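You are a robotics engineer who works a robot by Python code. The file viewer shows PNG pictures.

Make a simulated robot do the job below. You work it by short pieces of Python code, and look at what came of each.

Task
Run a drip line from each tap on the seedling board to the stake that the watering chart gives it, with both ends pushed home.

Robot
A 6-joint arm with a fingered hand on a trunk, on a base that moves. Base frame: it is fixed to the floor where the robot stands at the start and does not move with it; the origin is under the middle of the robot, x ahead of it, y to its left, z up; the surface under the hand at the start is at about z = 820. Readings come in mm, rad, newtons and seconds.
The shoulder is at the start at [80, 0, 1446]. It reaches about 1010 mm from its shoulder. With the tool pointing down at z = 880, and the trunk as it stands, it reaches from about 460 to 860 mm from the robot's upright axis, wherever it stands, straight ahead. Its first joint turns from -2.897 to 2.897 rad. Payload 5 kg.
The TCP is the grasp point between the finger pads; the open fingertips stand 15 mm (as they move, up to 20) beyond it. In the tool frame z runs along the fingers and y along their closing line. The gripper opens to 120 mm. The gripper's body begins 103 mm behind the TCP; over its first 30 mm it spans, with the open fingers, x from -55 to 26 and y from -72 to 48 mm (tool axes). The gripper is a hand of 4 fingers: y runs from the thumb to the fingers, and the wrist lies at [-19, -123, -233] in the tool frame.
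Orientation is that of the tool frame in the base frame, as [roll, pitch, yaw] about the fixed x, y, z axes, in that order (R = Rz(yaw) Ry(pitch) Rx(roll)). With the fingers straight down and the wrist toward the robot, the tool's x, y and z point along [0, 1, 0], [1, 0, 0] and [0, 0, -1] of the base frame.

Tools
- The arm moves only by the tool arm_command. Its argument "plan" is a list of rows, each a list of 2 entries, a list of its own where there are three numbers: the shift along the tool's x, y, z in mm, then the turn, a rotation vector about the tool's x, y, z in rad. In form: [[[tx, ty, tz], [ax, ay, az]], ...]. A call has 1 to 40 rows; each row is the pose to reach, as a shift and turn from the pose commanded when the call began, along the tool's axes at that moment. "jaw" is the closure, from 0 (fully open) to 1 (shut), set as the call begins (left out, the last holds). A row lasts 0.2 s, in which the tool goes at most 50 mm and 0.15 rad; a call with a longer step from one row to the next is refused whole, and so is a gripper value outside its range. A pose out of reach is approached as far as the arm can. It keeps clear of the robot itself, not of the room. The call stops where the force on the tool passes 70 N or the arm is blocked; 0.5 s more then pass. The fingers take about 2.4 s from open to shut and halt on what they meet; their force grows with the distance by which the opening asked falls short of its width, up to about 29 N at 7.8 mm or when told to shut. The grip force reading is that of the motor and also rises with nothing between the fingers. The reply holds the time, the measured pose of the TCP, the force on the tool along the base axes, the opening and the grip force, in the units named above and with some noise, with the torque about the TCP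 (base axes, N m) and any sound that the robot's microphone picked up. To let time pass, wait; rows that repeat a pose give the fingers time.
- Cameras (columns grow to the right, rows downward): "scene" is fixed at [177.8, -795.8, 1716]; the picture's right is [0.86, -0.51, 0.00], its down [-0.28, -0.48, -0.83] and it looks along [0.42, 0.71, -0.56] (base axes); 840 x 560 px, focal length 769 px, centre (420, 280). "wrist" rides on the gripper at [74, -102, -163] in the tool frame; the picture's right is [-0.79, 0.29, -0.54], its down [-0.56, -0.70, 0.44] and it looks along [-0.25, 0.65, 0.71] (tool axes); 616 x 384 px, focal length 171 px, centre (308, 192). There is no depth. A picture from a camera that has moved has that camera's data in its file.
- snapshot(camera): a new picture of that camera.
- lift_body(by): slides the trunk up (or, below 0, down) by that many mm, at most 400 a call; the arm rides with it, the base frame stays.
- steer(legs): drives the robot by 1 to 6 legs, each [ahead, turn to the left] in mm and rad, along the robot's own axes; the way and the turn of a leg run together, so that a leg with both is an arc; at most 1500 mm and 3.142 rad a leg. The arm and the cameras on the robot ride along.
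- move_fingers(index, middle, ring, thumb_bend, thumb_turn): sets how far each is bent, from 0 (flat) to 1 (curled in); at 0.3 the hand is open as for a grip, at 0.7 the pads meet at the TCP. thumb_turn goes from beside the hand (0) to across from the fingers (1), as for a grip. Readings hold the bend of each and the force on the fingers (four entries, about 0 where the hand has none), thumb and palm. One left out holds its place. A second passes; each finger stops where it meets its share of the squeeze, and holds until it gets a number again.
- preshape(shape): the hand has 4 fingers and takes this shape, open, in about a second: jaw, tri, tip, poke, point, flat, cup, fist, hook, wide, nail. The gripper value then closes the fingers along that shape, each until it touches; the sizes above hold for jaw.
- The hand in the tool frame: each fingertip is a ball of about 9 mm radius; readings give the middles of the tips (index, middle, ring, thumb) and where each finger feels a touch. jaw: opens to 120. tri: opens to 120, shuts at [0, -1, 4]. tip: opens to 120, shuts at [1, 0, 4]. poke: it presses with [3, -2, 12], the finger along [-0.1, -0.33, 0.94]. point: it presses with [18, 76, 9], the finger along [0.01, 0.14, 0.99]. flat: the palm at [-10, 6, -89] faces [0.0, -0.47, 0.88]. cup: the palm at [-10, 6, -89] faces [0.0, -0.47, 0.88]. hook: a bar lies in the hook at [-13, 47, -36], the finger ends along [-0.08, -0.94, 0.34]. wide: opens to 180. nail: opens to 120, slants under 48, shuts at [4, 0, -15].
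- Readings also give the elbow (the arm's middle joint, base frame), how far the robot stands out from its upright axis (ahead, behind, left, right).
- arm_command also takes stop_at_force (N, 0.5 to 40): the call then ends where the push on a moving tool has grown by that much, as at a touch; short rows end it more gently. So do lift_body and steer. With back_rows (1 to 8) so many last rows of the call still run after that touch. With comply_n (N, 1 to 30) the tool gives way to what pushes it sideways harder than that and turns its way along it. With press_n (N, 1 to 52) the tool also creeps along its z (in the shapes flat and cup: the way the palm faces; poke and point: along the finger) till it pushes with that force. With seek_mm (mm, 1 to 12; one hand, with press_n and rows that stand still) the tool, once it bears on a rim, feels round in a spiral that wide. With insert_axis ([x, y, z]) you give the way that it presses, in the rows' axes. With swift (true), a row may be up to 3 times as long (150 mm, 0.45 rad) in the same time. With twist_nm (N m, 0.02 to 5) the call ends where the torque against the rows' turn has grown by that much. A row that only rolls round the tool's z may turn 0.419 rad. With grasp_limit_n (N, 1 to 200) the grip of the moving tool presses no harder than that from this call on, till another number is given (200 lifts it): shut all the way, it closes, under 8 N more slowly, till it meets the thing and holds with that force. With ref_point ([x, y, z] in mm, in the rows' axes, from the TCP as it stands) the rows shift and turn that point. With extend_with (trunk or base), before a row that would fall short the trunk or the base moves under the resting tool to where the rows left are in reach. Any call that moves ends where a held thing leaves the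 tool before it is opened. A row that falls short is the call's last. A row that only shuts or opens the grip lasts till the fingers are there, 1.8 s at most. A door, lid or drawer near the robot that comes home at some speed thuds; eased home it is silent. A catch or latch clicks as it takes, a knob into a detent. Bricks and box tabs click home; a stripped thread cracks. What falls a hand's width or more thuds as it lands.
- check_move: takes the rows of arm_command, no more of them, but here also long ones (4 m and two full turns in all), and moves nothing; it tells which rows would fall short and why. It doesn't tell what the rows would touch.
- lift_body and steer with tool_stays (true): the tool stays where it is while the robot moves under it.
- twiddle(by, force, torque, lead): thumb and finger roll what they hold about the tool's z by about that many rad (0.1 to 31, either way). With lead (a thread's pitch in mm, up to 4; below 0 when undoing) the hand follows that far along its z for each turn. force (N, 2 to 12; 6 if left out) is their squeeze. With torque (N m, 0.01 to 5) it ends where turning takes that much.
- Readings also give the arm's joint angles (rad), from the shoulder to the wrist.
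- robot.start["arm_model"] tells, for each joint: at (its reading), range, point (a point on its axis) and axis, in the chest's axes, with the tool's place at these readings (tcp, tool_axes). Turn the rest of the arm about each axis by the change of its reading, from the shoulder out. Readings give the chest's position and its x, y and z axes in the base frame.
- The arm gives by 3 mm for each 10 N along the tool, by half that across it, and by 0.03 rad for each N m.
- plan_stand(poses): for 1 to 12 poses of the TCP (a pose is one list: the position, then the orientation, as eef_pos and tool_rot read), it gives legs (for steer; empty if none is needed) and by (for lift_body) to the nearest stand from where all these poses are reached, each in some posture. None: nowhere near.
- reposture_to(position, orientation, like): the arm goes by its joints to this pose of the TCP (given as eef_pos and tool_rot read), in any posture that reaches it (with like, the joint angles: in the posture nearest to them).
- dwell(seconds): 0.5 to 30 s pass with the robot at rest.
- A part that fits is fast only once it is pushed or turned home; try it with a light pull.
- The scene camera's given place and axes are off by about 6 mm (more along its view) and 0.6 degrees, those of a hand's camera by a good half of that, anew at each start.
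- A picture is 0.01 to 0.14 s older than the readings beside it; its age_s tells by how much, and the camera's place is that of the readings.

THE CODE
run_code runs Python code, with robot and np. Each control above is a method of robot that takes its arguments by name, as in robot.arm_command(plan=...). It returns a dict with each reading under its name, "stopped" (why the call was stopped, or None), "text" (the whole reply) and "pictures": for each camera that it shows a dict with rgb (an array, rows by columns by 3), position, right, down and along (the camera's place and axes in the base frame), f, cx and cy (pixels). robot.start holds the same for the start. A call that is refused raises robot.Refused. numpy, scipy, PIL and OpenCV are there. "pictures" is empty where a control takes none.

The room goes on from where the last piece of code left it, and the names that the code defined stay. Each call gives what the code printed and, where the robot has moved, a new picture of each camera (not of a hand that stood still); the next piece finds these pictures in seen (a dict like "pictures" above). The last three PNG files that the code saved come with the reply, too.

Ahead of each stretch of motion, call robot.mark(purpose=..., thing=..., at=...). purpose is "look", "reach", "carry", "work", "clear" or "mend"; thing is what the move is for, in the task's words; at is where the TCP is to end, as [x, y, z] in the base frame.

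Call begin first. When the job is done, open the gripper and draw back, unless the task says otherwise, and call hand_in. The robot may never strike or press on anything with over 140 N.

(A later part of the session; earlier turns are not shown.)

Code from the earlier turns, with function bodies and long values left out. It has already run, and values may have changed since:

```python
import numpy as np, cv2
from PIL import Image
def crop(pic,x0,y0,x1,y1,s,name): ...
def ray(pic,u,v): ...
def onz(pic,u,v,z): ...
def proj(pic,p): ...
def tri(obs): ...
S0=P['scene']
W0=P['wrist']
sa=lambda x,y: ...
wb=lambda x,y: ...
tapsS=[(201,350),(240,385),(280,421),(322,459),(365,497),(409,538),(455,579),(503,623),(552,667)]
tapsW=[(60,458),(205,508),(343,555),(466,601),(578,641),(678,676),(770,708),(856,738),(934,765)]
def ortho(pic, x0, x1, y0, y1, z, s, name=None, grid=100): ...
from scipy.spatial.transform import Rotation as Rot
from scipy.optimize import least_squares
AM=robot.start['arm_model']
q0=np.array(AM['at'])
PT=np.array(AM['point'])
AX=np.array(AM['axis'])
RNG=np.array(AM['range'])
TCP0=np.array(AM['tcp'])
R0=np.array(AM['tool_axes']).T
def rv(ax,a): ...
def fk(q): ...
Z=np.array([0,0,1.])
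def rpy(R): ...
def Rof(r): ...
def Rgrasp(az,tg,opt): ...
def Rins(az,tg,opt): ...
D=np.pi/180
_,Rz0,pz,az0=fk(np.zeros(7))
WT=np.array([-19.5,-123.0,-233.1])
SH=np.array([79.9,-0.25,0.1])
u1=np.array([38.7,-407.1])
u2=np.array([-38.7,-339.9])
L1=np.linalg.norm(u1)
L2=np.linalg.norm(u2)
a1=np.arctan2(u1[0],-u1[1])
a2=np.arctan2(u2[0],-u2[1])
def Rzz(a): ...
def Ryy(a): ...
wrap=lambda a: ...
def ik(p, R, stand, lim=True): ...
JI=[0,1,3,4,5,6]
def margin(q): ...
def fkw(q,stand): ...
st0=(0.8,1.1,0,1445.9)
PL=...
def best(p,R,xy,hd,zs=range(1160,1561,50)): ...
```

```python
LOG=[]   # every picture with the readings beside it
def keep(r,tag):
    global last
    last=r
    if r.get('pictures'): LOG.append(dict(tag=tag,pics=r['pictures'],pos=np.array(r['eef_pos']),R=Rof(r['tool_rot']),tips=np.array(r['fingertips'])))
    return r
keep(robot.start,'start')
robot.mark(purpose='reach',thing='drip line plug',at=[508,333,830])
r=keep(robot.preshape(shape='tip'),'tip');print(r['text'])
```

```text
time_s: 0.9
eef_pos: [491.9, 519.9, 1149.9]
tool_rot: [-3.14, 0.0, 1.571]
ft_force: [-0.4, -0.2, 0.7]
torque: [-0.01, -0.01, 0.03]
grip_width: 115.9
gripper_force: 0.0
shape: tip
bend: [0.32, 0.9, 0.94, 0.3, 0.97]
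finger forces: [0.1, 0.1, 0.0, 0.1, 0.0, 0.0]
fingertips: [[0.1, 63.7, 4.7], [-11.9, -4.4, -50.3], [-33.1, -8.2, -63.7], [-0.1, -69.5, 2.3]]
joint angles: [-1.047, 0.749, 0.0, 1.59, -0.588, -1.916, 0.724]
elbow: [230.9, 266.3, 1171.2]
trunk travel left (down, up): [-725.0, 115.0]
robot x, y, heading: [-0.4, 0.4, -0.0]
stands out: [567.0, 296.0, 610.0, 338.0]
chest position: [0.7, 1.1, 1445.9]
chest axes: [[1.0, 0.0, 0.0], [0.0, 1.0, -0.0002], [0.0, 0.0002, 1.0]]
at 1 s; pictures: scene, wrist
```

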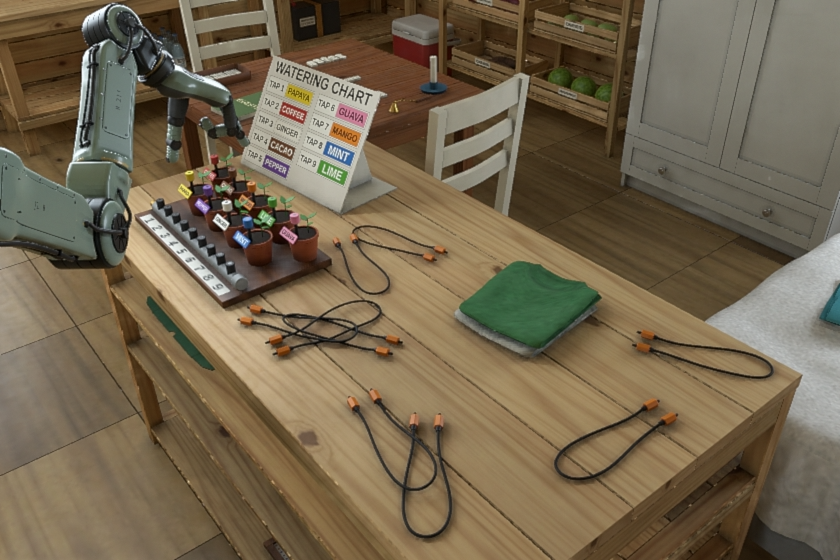

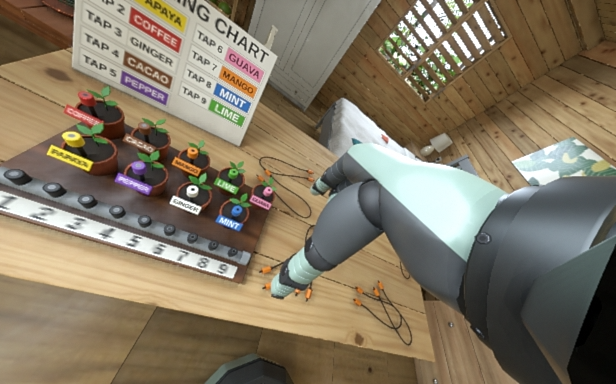

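```python
from scipy.interpolate import PchipInterpolator, CubicSpline
def RA(psi,phi): return Rgrasp(psi*D,phi*D,'A')
def cur(): return np.array(last['eef_pos'],float),Rof(last['tool_rot'])
def stand(): return (last['chest position'][0],last['chest position'][1],np.arctan2(last['chest axes'][0][1],last['chest axes'][0][0]),last['chest position'][2])
def psiphi(R):
    psi=np.arctan2(R[1,1],R[0,1])/D+90
    a=np.array([np.cos(psi*D),np.sin(psi*D),0]);phi=np.arctan2(R[:,2]@a,-R[2,2])/D
    return psi,phi
def path(way,step=42,astep=0.13,p0=None,R0_=None,ease=True):
    """way: list of (pos,R); smooth curve through them, cut into rows"""
    if p0 is None: p0,R0_=cur()
    Ps=[np.array(p0,float)]+[np.array(w[0],float) for w in way];Rs=[R0_]+[w[1] for w in way]
    Q=[Rot.from_matrix(R).as_quat() for R in Rs]
    for i in range(1,len(Q)):
        if Q[i]@Q[i-1]<0: Q[i]=-Q[i]
    s=[0]
    for i in range(1,len(Ps)):
        s.append(s[-1]+max(np.linalg.norm(Ps[i]-Ps[i-1])/step,Rot.from_matrix(Rs[i-1].T@Rs[i]).magnitude()/astep,1e-3))
    fp=PchipInterpolator(s,np.array(Ps));fq=PchipInterpolator(s,np.array(Q))
    t=np.linspace(0,s[-1],600);pp=fp(t);rr=Rot.from_quat(fq(t))
    c=np.r_[0,np.cumsum(np.maximum(np.linalg.norm(np.diff(pp,axis=0),axis=1)/step,(rr[:-1].inv()*rr[1:]).magnitude()/astep)+1e-9)]
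    n=int(np.ceil(c[-1]+(1 if ease and c[-1]>1.5 else 0)));n=max(n,1)
    w=np.ones(n)
    if ease and n>2: w[0]=0.55;w[-1]=0.45
    cs=np.cumsum(w)/w.sum()*c[-1];ts=np.interp(cs,c,t)
    return [(fp(x),Rot.from_quat(fq(x)).as_matrix()) for x in ts]
def rows(poses,p0=None,R0_=None):
    if p0 is None: p0,R0_=cur()
    return [[[float(v) for v in R0_.T@(p-p0)],[float(v) for v in Rot.from_matrix(R0_.T@R).as_rotvec()]] for p,R in poses]
def track(poses,st=None,q=None,show=True):
    st=st or stand();q=np.array(last['joint angles']) if q is None else q
    mm=9;mj=0;ez=9e9;wz=9e9;Qs=[]
    for i,(p,R) in enumerate(poses):
        S=ik(p,R,st,lim=False)
        if not S:
            if show: print('out of reach at row',i,p)
            return None
        S=[q+wrap(s-q) for s in S];qn=min(S,key=lambda s:np.abs(s-q).sum())
        mj=max(mj,np.abs(qn-q).max());q=qn;mm=min(mm,margin(q));pts=fkw(q,st)[2];ez=min(ez,pts[3][2]);wz=min(wz,pts[5][2]);Qs.append(q)
    if show: print('rows',len(poses),'margin %.2f maxjump %.2f elbow z %.0f wrist z %.0f'%(mm,mj,ez,wz),'end q',np.round(q,2).tolist())
    return dict(margin=mm,jump=mj,ez=ez,q=q,Q=np.array(Qs))
def brief(r):
    p,R=np.array(r['eef_pos']),Rof(r['tool_rot'])
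    print('t',r['time_s'],'pos',p,'psi,phi %.1f %.1f'%psiphi(R),'F',r['ft_force'],'T',r['torque'],'w',r['grip_width'],'gf',r['gripper_force'],'ff',r['finger forces'],'stopped',r['stopped'])
    print('  tips',r['fingertips'][0],r['fingertips'][3],'q',r['joint angles'],'chest z',r['chest position'][2])
    known=('time_s','eef_pos','tool_rot','ft_force','torque','grip_width','gripper_force','shape','bend','finger forces','fingertips','joint angles','elbow','trunk travel','robot x','stands out','chest')
    for l in r['text'].split('\n'):
        if not l.startswith(known): print('  |',l)
def go(way,tag='',step=42,astep=0.13,ease=True,**kw):
    poses=path(way,step,astep,ease=ease)
    t=track(poses)
    assert t and t['margin']>0.0 and t['ez']>930,'path not ok'
    r=robot.arm_command(plan=rows(poses),**kw);keep(r,tag);brief(r);return r
for zc in (1446,1400,1360):
  for tg in(30,35,40,45):
    st=(0.7,1.1,0,zc)
    ps=path([([515,320,930],RA(175,tg)),([508,315,832],RA(180,tg))])
    print(zc,tg,end=' ');track(ps,st,q=ik(*cur(),st)[0])
print(robot.check_move(plan=rows(path([([515,320,930],RA(175,35)),([508,315,832],RA(180,35))])))['text'])
crop(S0,265,295,385,360,10,'a.png')
```

```text
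1446 30 rows 16 margin 0.09 maxjump 0.18 elbow z 1110 wrist z 1024 end q [-0.33, 0.63, 0.0, 0.71, 0.77, -1.59, -1.15]
1446 35 rows 17 margin 0.09 maxjump 0.24 elbow z 1114 wrist z 1012 end q [-0.32, 0.76, 0.0, 0.41, 0.8, -1.55, -1.22]
1446 40 out of reach at row 15 [509.5 315.2 849.9]
1446 45 out of reach at row 14 [512.9 316.8 890.7]
1400 30 rows 16 margin 0.01 maxjump 0.18 elbow z 1074 wrist z 1024 end q [-0.33, 0.58, 0.0, 0.94, 0.78, -1.72, -1.02]
1400 35 rows 17 margin 0.00 maxjump 0.17 elbow z 1080 wrist z 1012 end q [-0.32, 0.65, 0.0, 0.77, 0.81, -1.72, -1.04]
1400 40 rows 17 margin -0.00 maxjump 0.21 elbow z 1085 wrist z 998 end q [-0.31, 0.75, 0.0, 0.54, 0.83, -1.69, -1.09]
1400 45 out of reach at row 16 [508. 315. 832.]
1360 30 Traceback (most recent call last):
  File "code7", line 59, in <module>
    print(zc,tg,end=' ');track(ps,st,q=ik(*cur(),st)[0])
                                       ~~~~~~~~~~~~~^^^
IndexError: list index out of range
at 1 s; pictures: none, as the robot has not moved
```

```python
robot.mark(purpose='reach',thing='drip line plug',at=[508,315,832])
r=go([([520,330,960],RA(172,32))],'in1',jaw=0.76)
def zoom(pic,c,h,s,name,marks=()):
    x0=int(round(c[0]-h[0]));y0=int(round(c[1]-h[1]))
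    M=np.array([[s,0,-(x0-0.5)*s-0.5],[0,s,-(y0-0.5)*s-0.5]],float)
    im=cv2.warpAffine(pic['rgb'].astype(np.uint8),M,(int(2*h[0]*s),int(2*h[1]*s)),flags=cv2.INTER_CUBIC)
    for m in marks:
        cv2.drawMarker(im,(int(round((m[0]-x0+0.5)*s-0.5)),int(round((m[1]-y0+0.5)*s-0.5))),(0,255,255),cv2.MARKER_CROSS,9,1)
    if name: Image.fromarray(im).save(name);print(name,'origin',x0,y0,'scale',s)
    return im
zoom(r['pictures']['wrist'],(308,192),(308,192),2.5,'a.png')
```

```text
rows 13 margin 0.11 maxjump 0.16 elbow z 1096 wrist z 1147 end q [-0.32, 0.56, 0.0, 1.19, 0.84, -1.81, -0.73]
t 4.0 pos [519.4 329.3 960. ] psi,phi 171.9 31.8 F [-0.4, 0.6, -0.6] T [-0.03, -0.01, 0.01] w 28.0 gf 0.0 ff [0.0, 0.0, 0.1, 0.0, 0.0, 0.0] stopped None
  tips [0.9, 22.3, 4.9] [0.2, -23.5, 4.1] q [-0.325, 0.562, 0.0, 1.196, 0.845, -1.803, -0.73] chest z 1445.9
  | joints allow a turn about the tool's z of: [1.571, -0.698]
Traceback (most recent call last):
  File "code8", line 12, in <module>
    zoom(r['pictures']['wrist'],(308,192),(308,192),2.5,'a.png')
         ~~~~~~~~~~~~~^^^^^^^^^
KeyError: 'wrist'
at 4 s; pictures: scene, wrist
```

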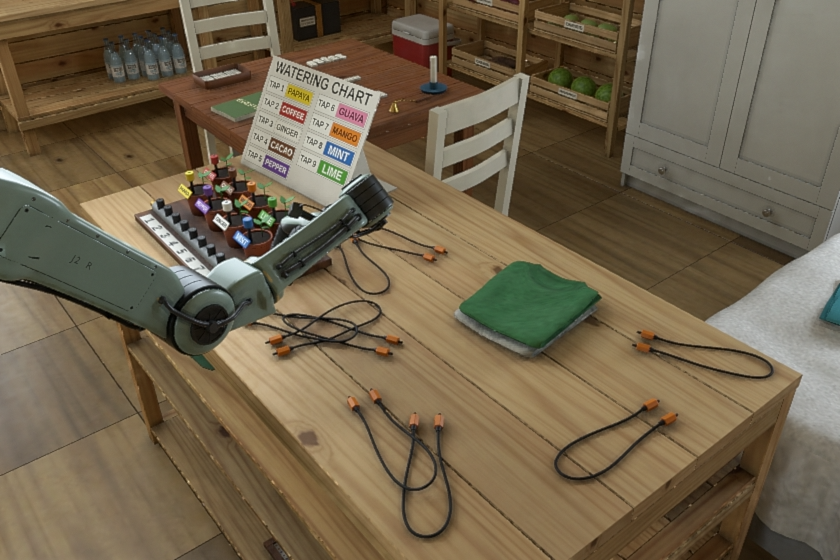

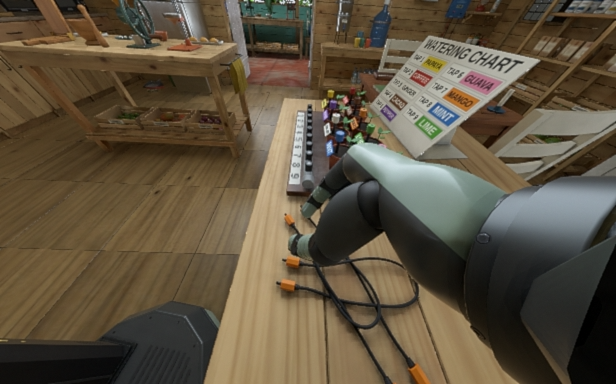

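```python
def snap(tag,cams=('wrist','scene'),n=3):
    pics={}
    for c in cams:
        rs=[robot.snapshot(camera=c) for i in range(n)]
        pic=dict(rs[-1]['pictures'][c]);pic['rgb']=np.mean([x['pictures'][c]['rgb'].astype(float) for x in rs],0).round().astype(np.uint8)
        for k in('position','right','down','along'): pic[k]=np.mean([x['pictures'][c][k] for x in rs],0)
        pics[c]=pic;r=dict(rs[-1])
    r['pictures']=pics
    if 'eef_pos' not in r: r={**last,'pictures':pics}
    keep(r,tag);return pics
t=robot.snapshot(camera='wrist');print(t.keys());print(t['text']);print({k:v for k,v in t['pictures']['wrist'].items() if k!='rgb'})
p1=snap('in1');W1=p1['wrist'];S1=p1['scene']
zoom(W1,(345,290),(90,90),6,'a.png')
zoom(W1,(340,140),(70,60),9,'b.png')
```

```text
dict_keys(['stopped', 'text', 'taken', 'pictures'])
taken
{'position': array([ 529.2,  226.4, 1138. ]), 'right': array([1. , 0.2, 0. ]), 'down': array([ 0.1, -0.7, -0.7]), 'along': array([-0.1,  0.7, -0.7]), 'f': 170.7, 'cx': 308.0, 'cy': 192.0, 'age_s': 0.043}
a.png origin 255 200 scale 6
b.png origin 270 80 scale 9
at 4 s; pictures: a.png, b.png
```

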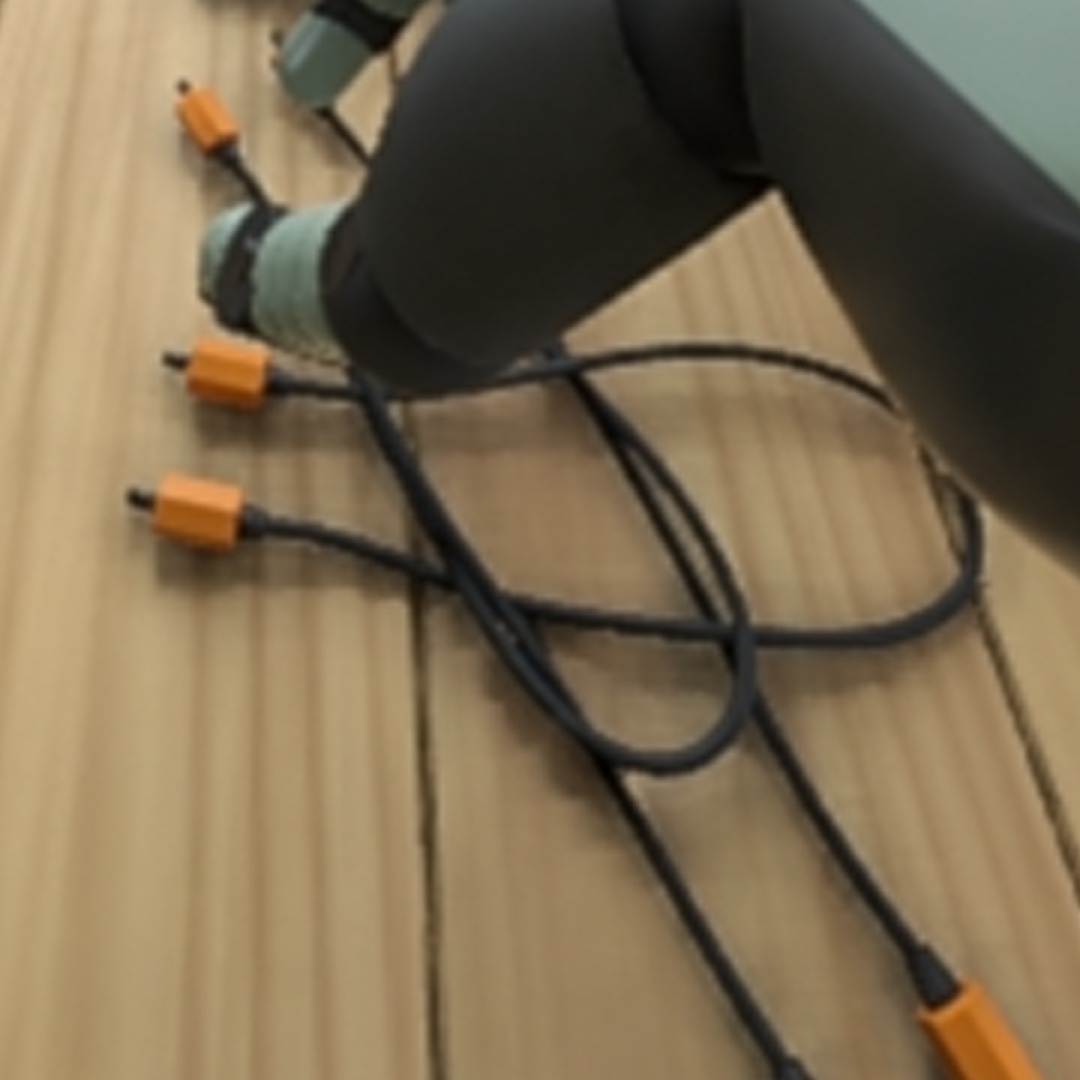

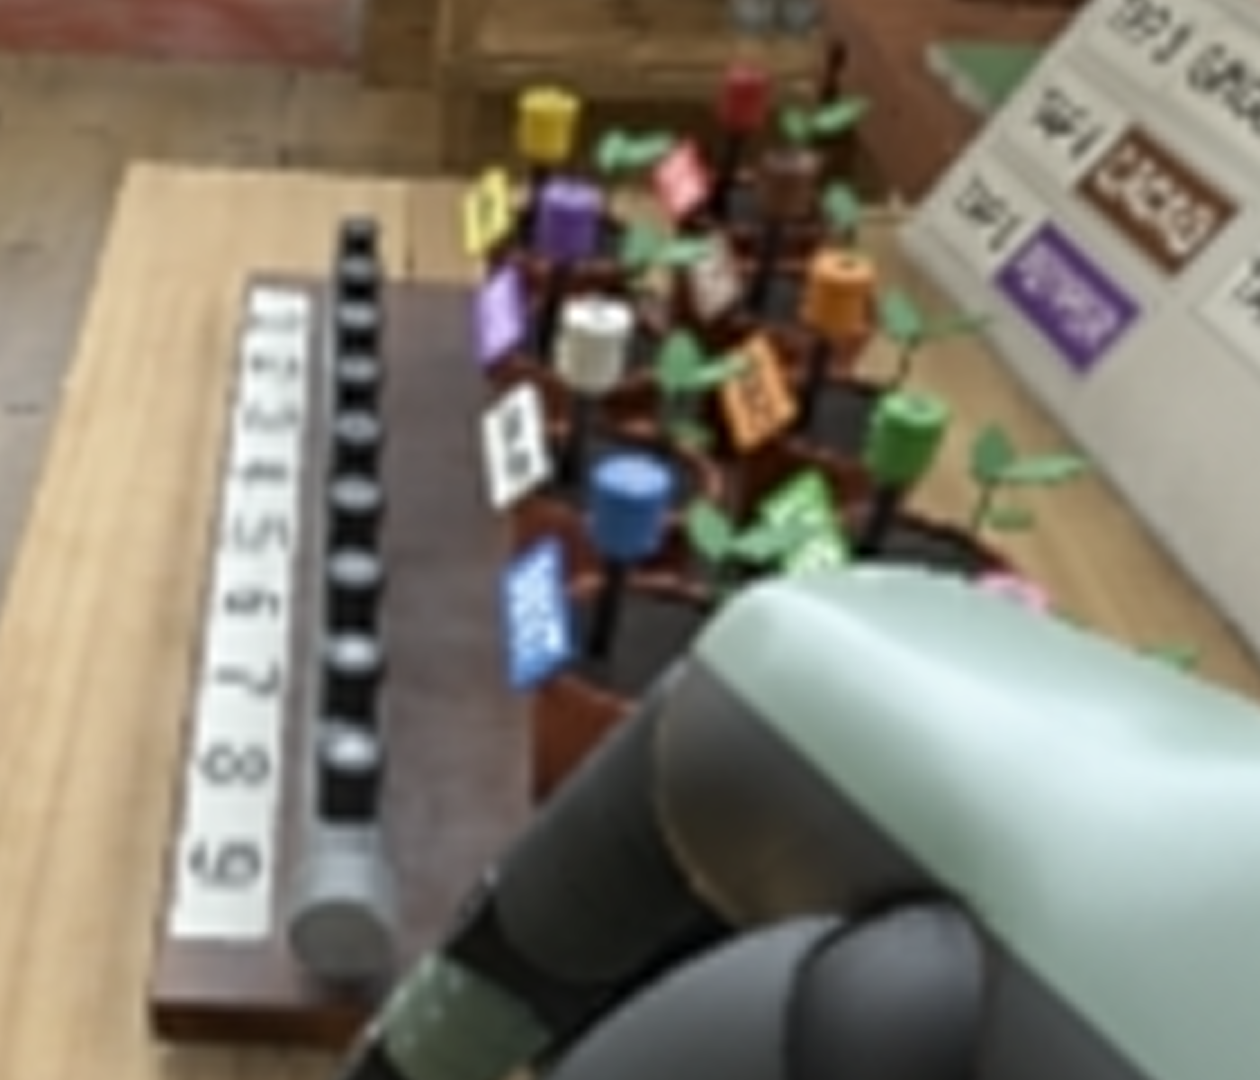

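```python
CAL={'wrist':np.zeros(6),'scene':np.zeros(6)}
def kind(pic): return 'wrist' if pic['f']<400 else 'scene'
def cam(pic,cal=None):
    c=(cal or CAL)[kind(pic)]
    R=np.array([pic['right'],pic['down'],pic['along']]).T
    return np.array(pic['position'])+R@c[:3],R@Rot.from_rotvec(c[3:]).as_matrix()
def proj(pic,p,cal=None):
    o,R=cam(pic,cal);q=(np.array(p,float)-o)@R
    return np.stack([pic['cx']-0.5+pic['f']*q[...,0]/q[...,2],pic['cy']-0.5+pic['f']*q[...,1]/q[...,2]],-1)
def ray(pic,u,v):
    o,R=cam(pic);d=R@np.array([(u-pic['cx']+0.5)/pic['f'],(v-pic['cy']+0.5)/pic['f'],1]);return o,d/np.linalg.norm(d)
def ortho(pic,x0,x1,y0,y1,z,s,name=None,grid=100):
    xs=x1-np.arange(int((x1-x0)*s))/s;ys=y1-np.arange(int((y1-y0)*s))/s
    X,Y=np.meshgrid(xs,ys,indexing='ij');Pw=np.stack([X,Y,np.full_like(X,z)],-1)
    uv=proj(pic,Pw);o,R=cam(pic);uv[((Pw-o)@R[:,2])<=0]=-10
    im=np.ascontiguousarray(cv2.remap(pic['rgb'].astype(np.uint8),uv[...,0].astype(np.float32),uv[...,1].astype(np.float32),cv2.INTER_CUBIC))
    if grid:
        for x in np.arange(np.ceil(x0/grid)*grid,x1,grid):
            r=int(round((x1-x)*s)); cv2.putText(im,str(int(x)),(2,r+4),0,0.45,(0,0,255),1)
            for y in np.arange(np.ceil(y0/grid)*grid,y1,grid):
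                cv2.drawMarker(im,(int(round((y1-y)*s)),r),(0,0,255),cv2.MARKER_CROSS,7,1)
        for y in np.arange(np.ceil(y0/grid)*grid,y1,grid):
            cv2.putText(im,str(int(y)),(int(round((y1-y)*s))-14,12),0,0.45,(0,0,255),1)
    if name: Image.fromarray(im).save(name)
    return im
def zp(x0,y0,s): return lambda X,Y:(x0+(X+0.5)/s-0.5,y0+(Y+0.5)/s-0.5)
OBS={}
def ob(n,pic,uv,sig=0.4): OBS.setdefault(n,[]).append((pic,uv[0],uv[1],sig))
w1b=zp(270,80,9);w1a=zp(255,200,6)
tW1=[(358,226),(358,268),(357,315),(357,367),(356,426),(355,492),(354,568),(352,654),(351,748)]
for i in range(9):
    ob(f'tap{i+1}',S0,sa(*tapsS[i]));ob(f'tap{i+1}',W0,wb(*tapsW[i]));ob(f'tap{i+1}',W1,w1b(*tW1[i]))
for k,(a,b) in st_.items() if 'st_' in globals() else {'papaya':((347,211),(286,302)),'pepper':((437,284),(555,422)),'ginger':((535,359),(771,518)),'mint':((639,443),(950,600)),'coffee':((472,130),(340,141)),'cacao':((561,195),(578,263)),'mango':((657,265),(772,362)),'lime':((761,342),(935,447)),'guava':((874,424),(1075,520))}.items():
    ob(k,S0,sa(*a));ob(k,W0,wb(*b))
for k,a in {'papaya':(549,97),'pepper':(569,192),'ginger':(597,312),'mint':(634,475),'coffee':(746,72),'mango':(843,265),'lime':(912,408)}.items(): ob(k,W1,w1b(*a))
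ob('lab_fr',W1,w1b(170,935));ob('lab_fr',S0,sa(497,828));ob('lab_fr',W0,wb(938,873))
ob('lab_br',W1,w1b(272,937));ob('lab_br',S0,sa(551,803));ob('lab_br',W0,wb(950,830))
sc=lambda x,y:(220+x/4.5-0.5,200+y/4.5-0.5)
def blob(pic,uv,h=14):
    x0=int(uv[0])-h;y0=int(uv[1])-h
    im=zoom(pic,(x0+h,y0+h),(h,h),4,None).astype(float)
    sc_=(im[...,0]-im[...,2])/(im[...,0]+im[...,2]+20)
    m=((sc_>0.42)&(im[...,0]>70)&(im[...,0]>1.45*im[...,1])).astype(np.uint8)
    n,lab,stt,cen=cv2.connectedComponentsWithStats(m)
    if n<2: return None
    c=np.array([zp(x0,y0,4)(*x) for x in cen[1:]]);d=np.linalg.norm(c-uv,axis=1)+1e3*(stt[1:,4]<60)
    return c[d.argmin()]
for n,L in {'h180R':[(S0,sc(285,680)),(W1,w1a(197,512)),(W0,(308,293))],'h180L':[(S0,sc(250,630)),(W1,w1a(228,373))],'hmidF':[(S0,sc(118,546)),(W1,w1a(207,118))],'hmidB':[(S0,sc(162,492)),(W0,(266,270))],
 'fA1':[(S0,(375,396)),(W0,(361,291))],'fA2':[(S0,(352,403)),(W0,(357,302))],'hlow1':[(S0,sc(778,628)),(W1,(419,376))]}.items():
    for pic,uv in L:
        c=blob(pic,np.array(uv,float));print(n,uv,c)
        if n=='hlow1' : continue
        ob(n,pic,c,0.5)
def BA(verbose=True):
    names=list(OBS);X0=[tri([(o[0],o[1],o[2]) for o in OBS[n]])[0] for n in names]
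    views={}
    for i,n in enumerate(names):
        for o in OBS[n]: views.setdefault(id(o[0]),[o[0],[],[],[]]);v=views[id(o[0])];v[1].append(i);v[2].append((o[1],o[2]));v[3].append(o[3])
    def f(x):
        cal={'wrist':x[:6]*[1,1,1,.01,.01,.01],'scene':x[6:12]*[1,1,1,.01,.01,.01]};X=x[12:].reshape(-1,3)
        res=[x[:3]/3,x[3:6]/0.4,x[6:9]/[5,5,9],x[9:12]/0.7]
        for pic,I,uv,sg in views.values(): res.append(((proj(pic,X[I],cal)-np.array(uv))/np.array(sg)[:,None]).ravel())
        for e in EXTRA: res.append(np.atleast_1d(e(cal,dict(zip(names,X)))))
        return np.concatenate(res)
    s=least_squares(f,np.r_[np.zeros(12),np.ravel(X0)],loss='soft_l1',f_scale=1.5)
    CAL['wrist']=s.x[:6]*[1,1,1,.01,.01,.01];CAL['scene']=s.x[6:12]*[1,1,1,.01,.01,.01]
    sd=np.sqrt(np.diag(np.linalg.inv(s.jac.T@s.jac)))
    print('cal',np.round(s.x[:12],2).tolist(),'sd',np.round(sd[:12],2).tolist(),'rms',np.sqrt(np.mean(s.fun**2)))
    X=dict(zip(names,s.x[12:].reshape(-1,3)))
    if verbose:
        for i,n in enumerate(names): print(n,X[n],'sd',sd[12+3*i:15+3*i],[np.round(proj(o[0],X[n])-o[1:3],1).tolist() for o in OBS[n]])
    return X
EXTRA=[]
X=BA()
```

```text
h180R (282.8333333333333, 350.6111111111111) [282.7 350.5]
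h180R (287.4166666666667, 284.9166666666667) [287.2 286.6]
h180R (308, 293) [308.1 293.9]
h180L (275.05555555555554, 339.5) [275.7 340.1]
h180L (292.5833333333333, 261.75) [292.4 262.4]
hmidF (245.72222222222223, 320.8333333333333) [246.2 321.1]
hmidF (289.0833333333333, 219.25) [288.5 219.8]
hmidB (255.5, 308.8333333333333) [255.6 309.3]
hmidB (266, 270) [266.  269.8]
fA1 (375, 396) [376.9 394.3]
fA1 (361, 291) [359.3 290.1]
fA2 (352, 403) [354.8 401.4]
fA2 (357, 302) [357.4 302.1]
hlow1 (392.3888888888889, 339.05555555555554) [392.1 339.6]
hlow1 (419, 376) [417.9 374.8]
cal [1.03, 2.86, -4.31, -0.02, 0.36, -0.72, -4.71, -0.19, 2.09, 0.17, -1.48, 0.5] sd [1.81, 2.77, 2.33, 0.23, 0.31, 0.45, 5.09, 4.08, 7.02, 0.29, 0.35, 0.46] rms 0.5366283375438315
tap1 [445.4 901.5 882. ] sd [2.7 3.  3.9] [[0.1, 0.2], [0.0, -0.1], [-0.1, -0.2]]
tap2 [452.  860.1 880.9] sd [2.5 2.7 3.8] [[-0.1, 0.1], [0.0, -0.1], [0.0, -0.0]]
tap3 [458.7 815.1 881.5] sd [2.4 2.4 3.7] [[0.1, -0.1], [-0.0, 0.1], [0.1, 0.0]]
tap4 [464.6 769.7 881.8] sd [2.3 2.2 3.6] [[-0.2, -0.0], [0.1, -0.1], [-0.1, 0.2]]
tap5 [470.8 724.7 882.4] sd [2.1 2.1 3.6] [[-0.2, 0.0], [0.1, -0.2], [-0.1, 0.1]]
tap6 [477.2 681.1 881.9] sd [2.  2.  3.5] [[-0.1, -0.1], [0.1, -0.1], [-0.1, 0.2]]
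tap7 [483.7 637.2 881.7] sd [1.9 1.8 3.5] [[-0.1, 0.0], [0.1, -0.1], [-0.0, 0.0]]
tap8 [490.  592.4 881.6] sd [1.8 1.7 3.5] [[-0.1, -0.0], [0.0, 0.0], [0.1, 0.1]]
tap9 [496.4 548.5 882.1] sd [1.7 1.7 3.5] [[-0.1, -0.2], [-0.0, 0.1], [0.1, 0.2]]
papaya [518.8 875.8 945.7] sd [2.7 2.7 3.7] [[0.2, 0.0], [-0.0, 0.0], [-0.1, -0.1]]
pepper [531.9 781.7 945.5] sd [2.4 2.2 3.6] [[0.1, -0.1], [-0.1, 0.1], [0.0, 0.0]]
ginger [545.5 688.7 945.7] sd [2.  1.9 3.5] [[-0.1, 0.1], [0.0, -0.0], [0.1, 0.0]]
mint [558.6 595.  945.1] sd [1.8 1.7 3.4] [[-0.2, 0.2], [0.2, -0.3], [-0.1, 0.0]]
coffee [595.5 935.1 944.5] sd [3.2 3.2 3.9] [[-0.3, 0.2], [0.1, -0.2], [0.1, 0.0]]
cacao [608.5 839.7 946. ] sd [2.8 2.5 3.9] [[-0.0, 0.0], [0.0, -0.0]]
mango [622.1 747.4 945.6] sd [2.4 2.1 3.6] [[0.1, 0.0], [-0.2, 0.3], [0.2, -0.2]]
lime [635.5 654.6 944.5] sd [2.  2.  3.5] [[0.1, 0.0], [-0.2, 0.4], [0.3, -0.2]]
guava [649.4 561.1 944.5] sd [1.8 1.8 3.6] [[0.1, -0.1], [-0.1, 0.2]]
lab_fr [454.8 508.9 841.4] sd [1.8 1.7 3.6] [[0.1, 0.2], [0.3, -0.4], [-0.3, 0.5]]
lab_br [479.4 515.6 840.1] sd [1.8 1.7 3.5] [[-0.9, -0.1], [0.4, -0.0], [-0.1, -0.1]]
h180R [502.8 291.4 828.6] sd [1.5 1.3 3.7] [[0.4, 0.2], [-0.0, -0.4], [0.3, 0.3]]
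h180L [503.2 330.6 826.7] sd [1.6 1.7 4. ] [[-0.2, -0.0], [0.1, 0.1]]
hmidF [476.1 416.8 826.5] sd [1.7 2.4 4.2] [[-0.1, -0.1], [0.1, 0.1]]
hmidB [505.6 440.9 829. ] sd [1.8 1.9 3.7] [[0.4, -0.2], [-0.3, 0.6]]
fA1 [593.3  94.2 832.4] sd [1.9 2.1 4.1] [[-0.3, 0.2], [0.4, -0.7]]
fA2 [553.6  98.  832.1] sd [1.9 2.1 4. ] [[-0.3, 0.2], [0.3, -0.7]]
at 4 s; pictures: none, as the robot has not moved
```

```python
from scipy.optimize import minimize
PR,PLn,BL=9.0,23.0,8.0
def plugpts(c,a,up=Z,R=None,L=None,roll=0):
    R=R or PR;L=L or PLn
    a=np.array(a,float);a/=np.linalg.norm(a);s=np.cross(up,a);s/=np.linalg.norm(s);u=np.cross(a,s)
    ang=np.arange(6)*np.pi/3+roll
    ring=R*(np.cos(ang)[:,None]*s+np.sin(ang)[:,None]*u)
    return np.array(c)+a*L/2+ring,np.array(c)-a*L/2+ring,np.array(c)+a*(L/2+BL)
def orange(rgb):
    im=rgb.astype(float);r,g,b=im[...,0],im[...,1],im[...,2]
    return (r-g)/(r+g+10),(r-b)/(r+b+10)
def polymask(uv,x0,y0,w,h,ss=8):
    m=np.zeros((h*ss,w*ss),np.uint8)
    pts=cv2.convexHull((((uv-[x0,y0]+0.5)*ss-0.5)*16).round().astype(np.int32))
    cv2.fillConvexPoly(m,pts,255,cv2.LINE_8,4)
    return cv2.resize(m.astype(np.float32)/255,(w,h),interpolation=cv2.INTER_AREA)
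def omap(pic,x0,y0,w,h):
    im=zoom(pic,(x0+w/2,y0+h/2),(w/2,h/2),1,None).astype(float)
    return im[...,0]-1.32*im[...,1]+0.0*im[...,2]
def fitplug(pic,c0,az,z=828,size=False,h=None):
    c0=np.array([c0[0],c0[1],z],float);uv=proj(pic,c0)
    f_,b_,_=plugpts(c0,[np.cos(az*D),np.sin(az*D),0]);e=np.abs(proj(pic,np.r_[f_,b_])-uv).max()
    h=h or int(e+5);x0=int(uv[0])-h;y0=int(uv[1])-h
    o=omap(pic,x0,y0,2*h,2*h);hi=np.percentile(o[o>0.5*o.max()],35);o=np.clip(o/hi,0,1)
    def cost(x):
        R,L=(x[3],x[4]) if size else (PR,PLn)
        f_,b_,_=plugpts([x[0],x[1],z],[np.cos(x[2]*3*D),np.sin(x[2]*3*D),0],R=R,L=L)
        m=cv2.GaussianBlur(polymask(proj(pic,np.r_[f_,b_]),x0,y0,2*h,2*h),(0,0),0.6)
        return ((m-o)**2).sum()
    x=np.r_[c0[:2],az/3,[PR,PLn] if size else []]
    for sg in(3,1):
        s=minimize(cost,x,method='Nelder-Mead',options=dict(initial_simplex=np.r_[[x],x+sg*np.eye(len(x))],xatol=0.03,fatol=1e-3));x=s.x
    x=x.copy();x[2]*=3
    return x,s.fun
def drawplug(im,pic,x0,y0,s,c,a,up=Z,roll=0,col=(0,255,255)):
    f_,b_,t=plugpts(c,a,up,roll=roll);T=lambda p:tuple(int(round(v)) for v in (proj(pic,p)-[x0,y0]+0.5)*s-0.5)
    hull=cv2.convexHull(np.array([T(p) for p in np.r_[f_,b_]]));cv2.polylines(im,[hull],True,col,1)
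    cv2.line(im,T(f_.mean(0)),T(t),col,1);cv2.circle(im,T(t),2,col,-1)
def show(pic,at,h=30,s=12,name='a.png',plugs=(),pts=()):
    uv=proj(pic,at);h=(h,h) if np.isscalar(h) else h
    x0=int(round(uv[0]-h[0]));y0=int(round(uv[1]-h[1]))
    im=np.ascontiguousarray(zoom(pic,uv,h,s,None,marks=[proj(pic,p) for p in pts]))
    for pl in plugs: drawplug(im,pic,x0,y0,s,*pl)
    if name: Image.fromarray(im).save(name);print(name,'origin',x0,y0,'scale',s)
    return im
av=lambda az:np.array([np.cos(az*D),np.sin(az*D),0])
res=[]
for c,az in[((503,291),180),((503,331),180),((476,417),135)]:
    print(fitplug(W1,c,az,size=True));x,f=fitplug(W1,c,az);print('  ',x,f);res.append(([x[0],x[1],828],av(x[2])))
print(fitplug(S0,(476,417),135),fitplug(S0,(505,441),135))
show(W1,[490,350,828],(30,48),11,'a.png',res)
ortho(S0,440,740,160,500,826,3,'b.png',50);
```

```text
(array([503.2, 292.8, 176.1,   7.1,  21.5]), np.float64(3.9448888091261933))
   [503.1 293.1 183.2] 21.13416353655426
(array([503.2, 330.8, 175.1,   7.6,  20.6]), np.float64(1.6956599530621261))
   [503.3 330.7 181. ] 10.589376715407534
(array([476.4, 416.5, 127.1,   6.7,  17.9]), np.float64(1.0236832374775153))
   [475.7 416.6 141.7] 21.523424307041104
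(array([476.2, 414.5, 165.5]), np.float64(52.312414801721914)) (array([505.1, 443.5, 105.1]), np.float64(38.419191242176176))
a.png origin 258 203 scale 11
at 4 s; pictures: a.png, b.png
```

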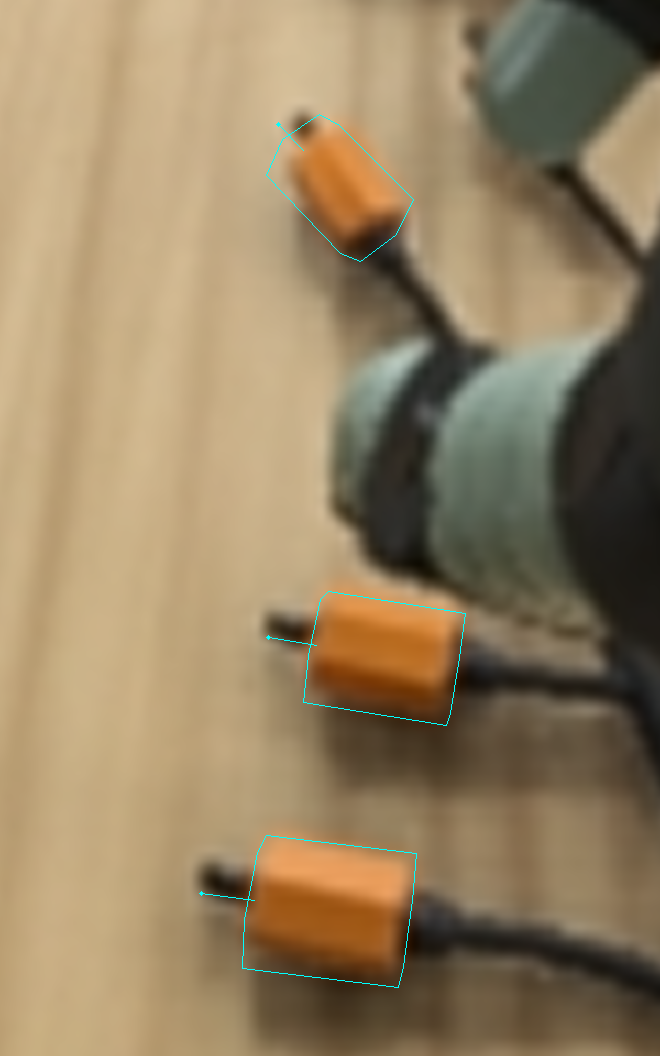

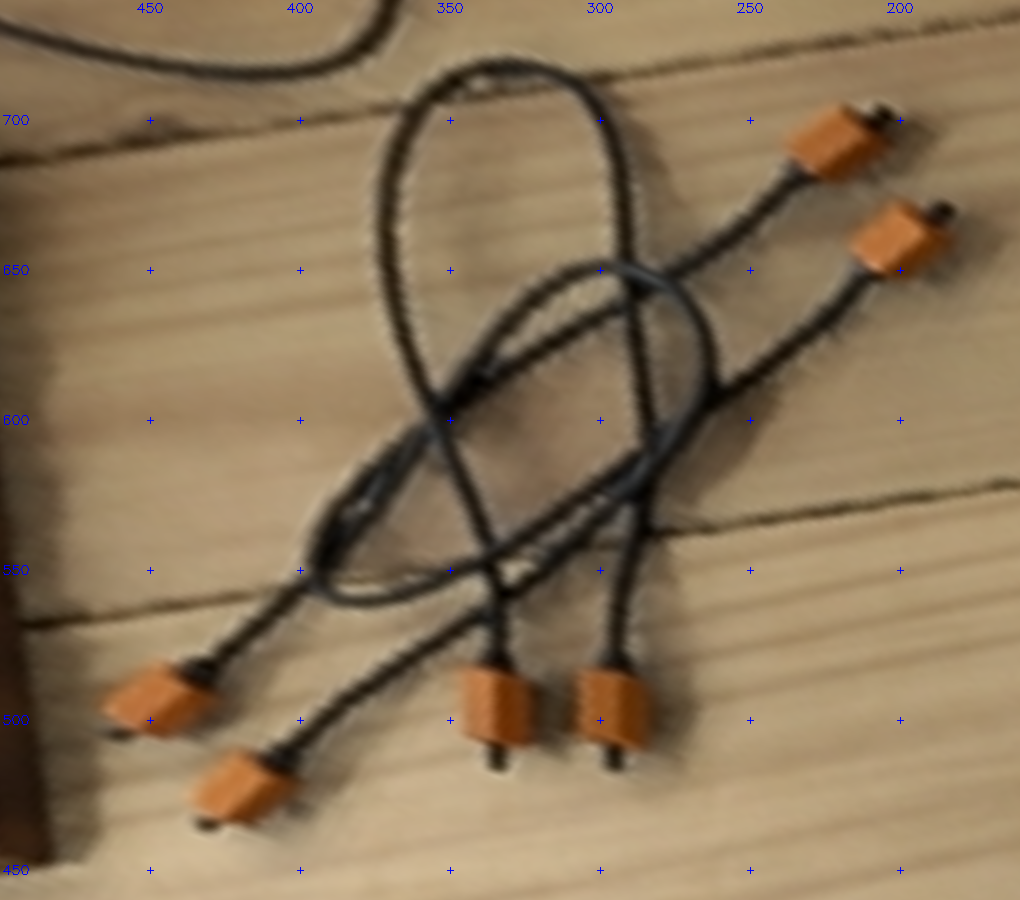

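```python
PR,PLn=8.5,22.0
t=zp(258,203,11)
tip=onz(W1,*t(303,120),828);col=onz(W1,*t(400,275),828);print(tip,col,np.arctan2(*(tip-col)[1::-1])/D)
tip=onz(W1,*t(200,877),828);fr=onz(W1,*t(248,885),828);bk=onz(W1,*t(410,915),828);print(tip,fr,bk)
MID=np.array([0.5,-0.6,4.5])
def gpose(c,psi,tg,z):
    R=RA(psi,tg);return np.array([c[0],c[1],z])-R@MID,R
g=gpose((476,416),136,40,856)
track(path([g,gpose((476,416),136,40,829)]))
robot.mark(purpose='reach',thing='drip line plug',at=[476,416,832])
r=go([g],'in2',jaw=0.81)
p=snap('in2');W2=p['wrist'];S2=p['scene']
def tipsw(r=None):
    r=r or last;return np.array(r['eef_pos'])+np.array(r['fingertips'])@Rof(r['tool_rot']).T
show(W2,[476,416,840],(45,40),12,'a.png',[([476,416,828],av(136))],pts=tipsw()[[0,3]])
show(S2,[476,416,860],(50,45),10,'b.png',[([476,416,828],av(136))],pts=tipsw())
```

```text
[465.  430.6 828. ] [491.2 399.8 828. ] 130.40858692326955
[482.9 294.1 828. ] [490.2 294.2 828. ] [514.9 294.3 828. ]
rows 8 margin 0.24 maxjump 0.14 elbow z 1062 wrist z 998 end q [-0.45, 0.27, 0.0, 1.23, 0.87, -1.12, -0.35]
rows 6 margin 0.26 maxjump 0.14 elbow z 1062 wrist z 1025 end q [-0.45, 0.25, 0.0, 1.32, 0.84, -1.17, -0.28]
t 5.7 pos [480.2 413.5 857.6] psi,phi 136.1 39.9 F [0.4, 0.7, 0.7] T [0.01, -0.02, 0.0] w 22.1 gf 0.1 ff [0.1, 0.0, 0.1, 0.1, 0.1, 0.1] stopped None
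  tips [2.2, 20.1, 5.1] [-0.2, -22.0, 4.0] q [-0.454, 0.26, 0.0, 1.318, 0.838, -1.176, -0.281] chest z 1445.9
  | joints allow a turn about the tool's z of: [2.443, -0.873]
a.png origin 258 192 scale 12
b.png origin 194 262 scale 10
at 6 s; pictures: scene, wrist, a.png, b.png
```

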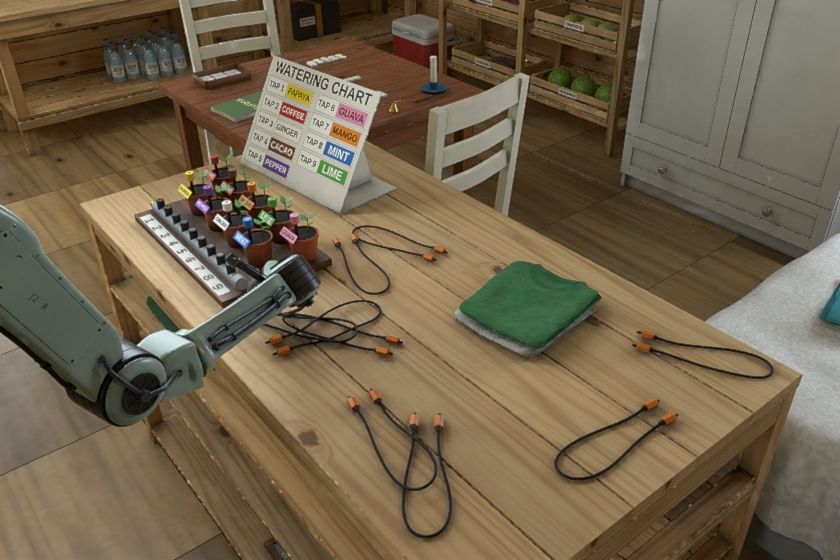

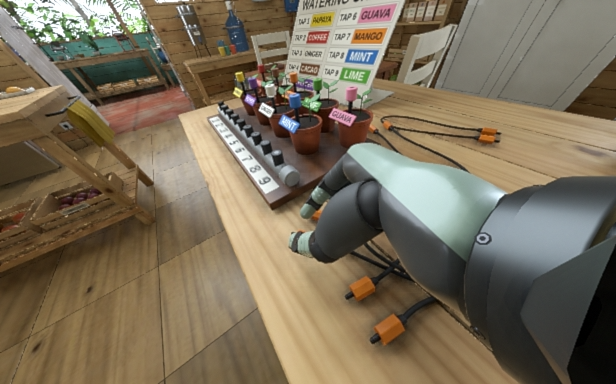

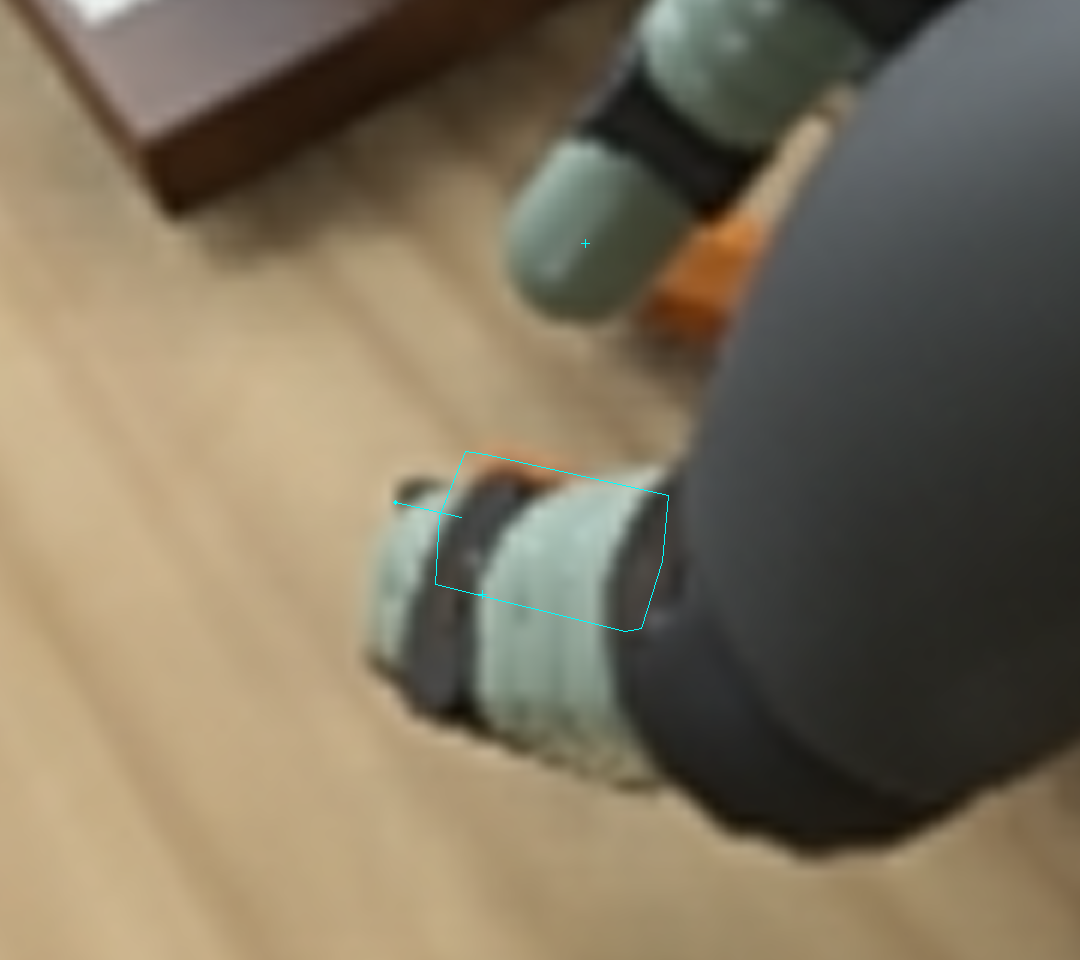

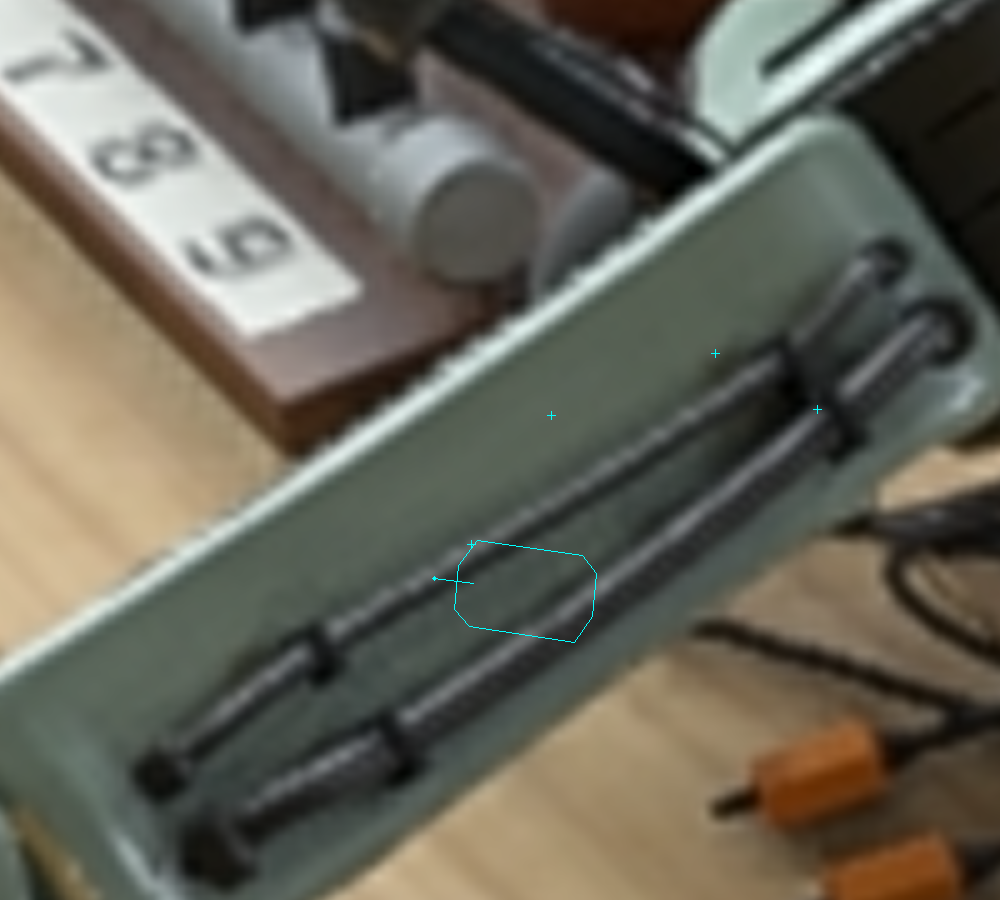

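```python
zoom(W2,(290,135),(80,70),8,'a.png',marks=[proj(W2,X[k]) for k in X])
zoom(W2,(385,305),(55,50),10,'b.png',marks=[proj(W2,X[k]) for k in X])
for k in X: print(k,proj(W2,X[k]),end='; ')
```

```text
a.png origin 210 65 scale 8
b.png origin 330 255 scale 10
tap1 [219.5 101.5]; tap2 [223.9 105.3]; tap3 [228.7 109.4]; tap4 [233.9 114.2]; tap5 [239.9 119.4]; tap6 [247.  125.8]; tap7 [255.2 133. ]; tap8 [264.9 141.7]; tap9 [276.2 151.5]; papaya [238.   71.9]; pepper [251.3  77.2]; ginger [269.   83.9]; mint [293.8  94. ]; coffee [259.8  64.4]; cacao [274.   67.3]; mango [292.4  71.9]; lime [316.8  78.5]; guava [351.3  87. ]; lab_fr [265.7 192.8]; lab_br [278.7 185.3]; h180R [390.2 330.6]; h180L [361.8 288.5]; hmidF [303.5 236.5]; hmidB [314.1 214. ]; fA1 [1184.   943.8]; fA2 [1198.1 1147.8];
at 6 s; pictures: a.png, b.png
```

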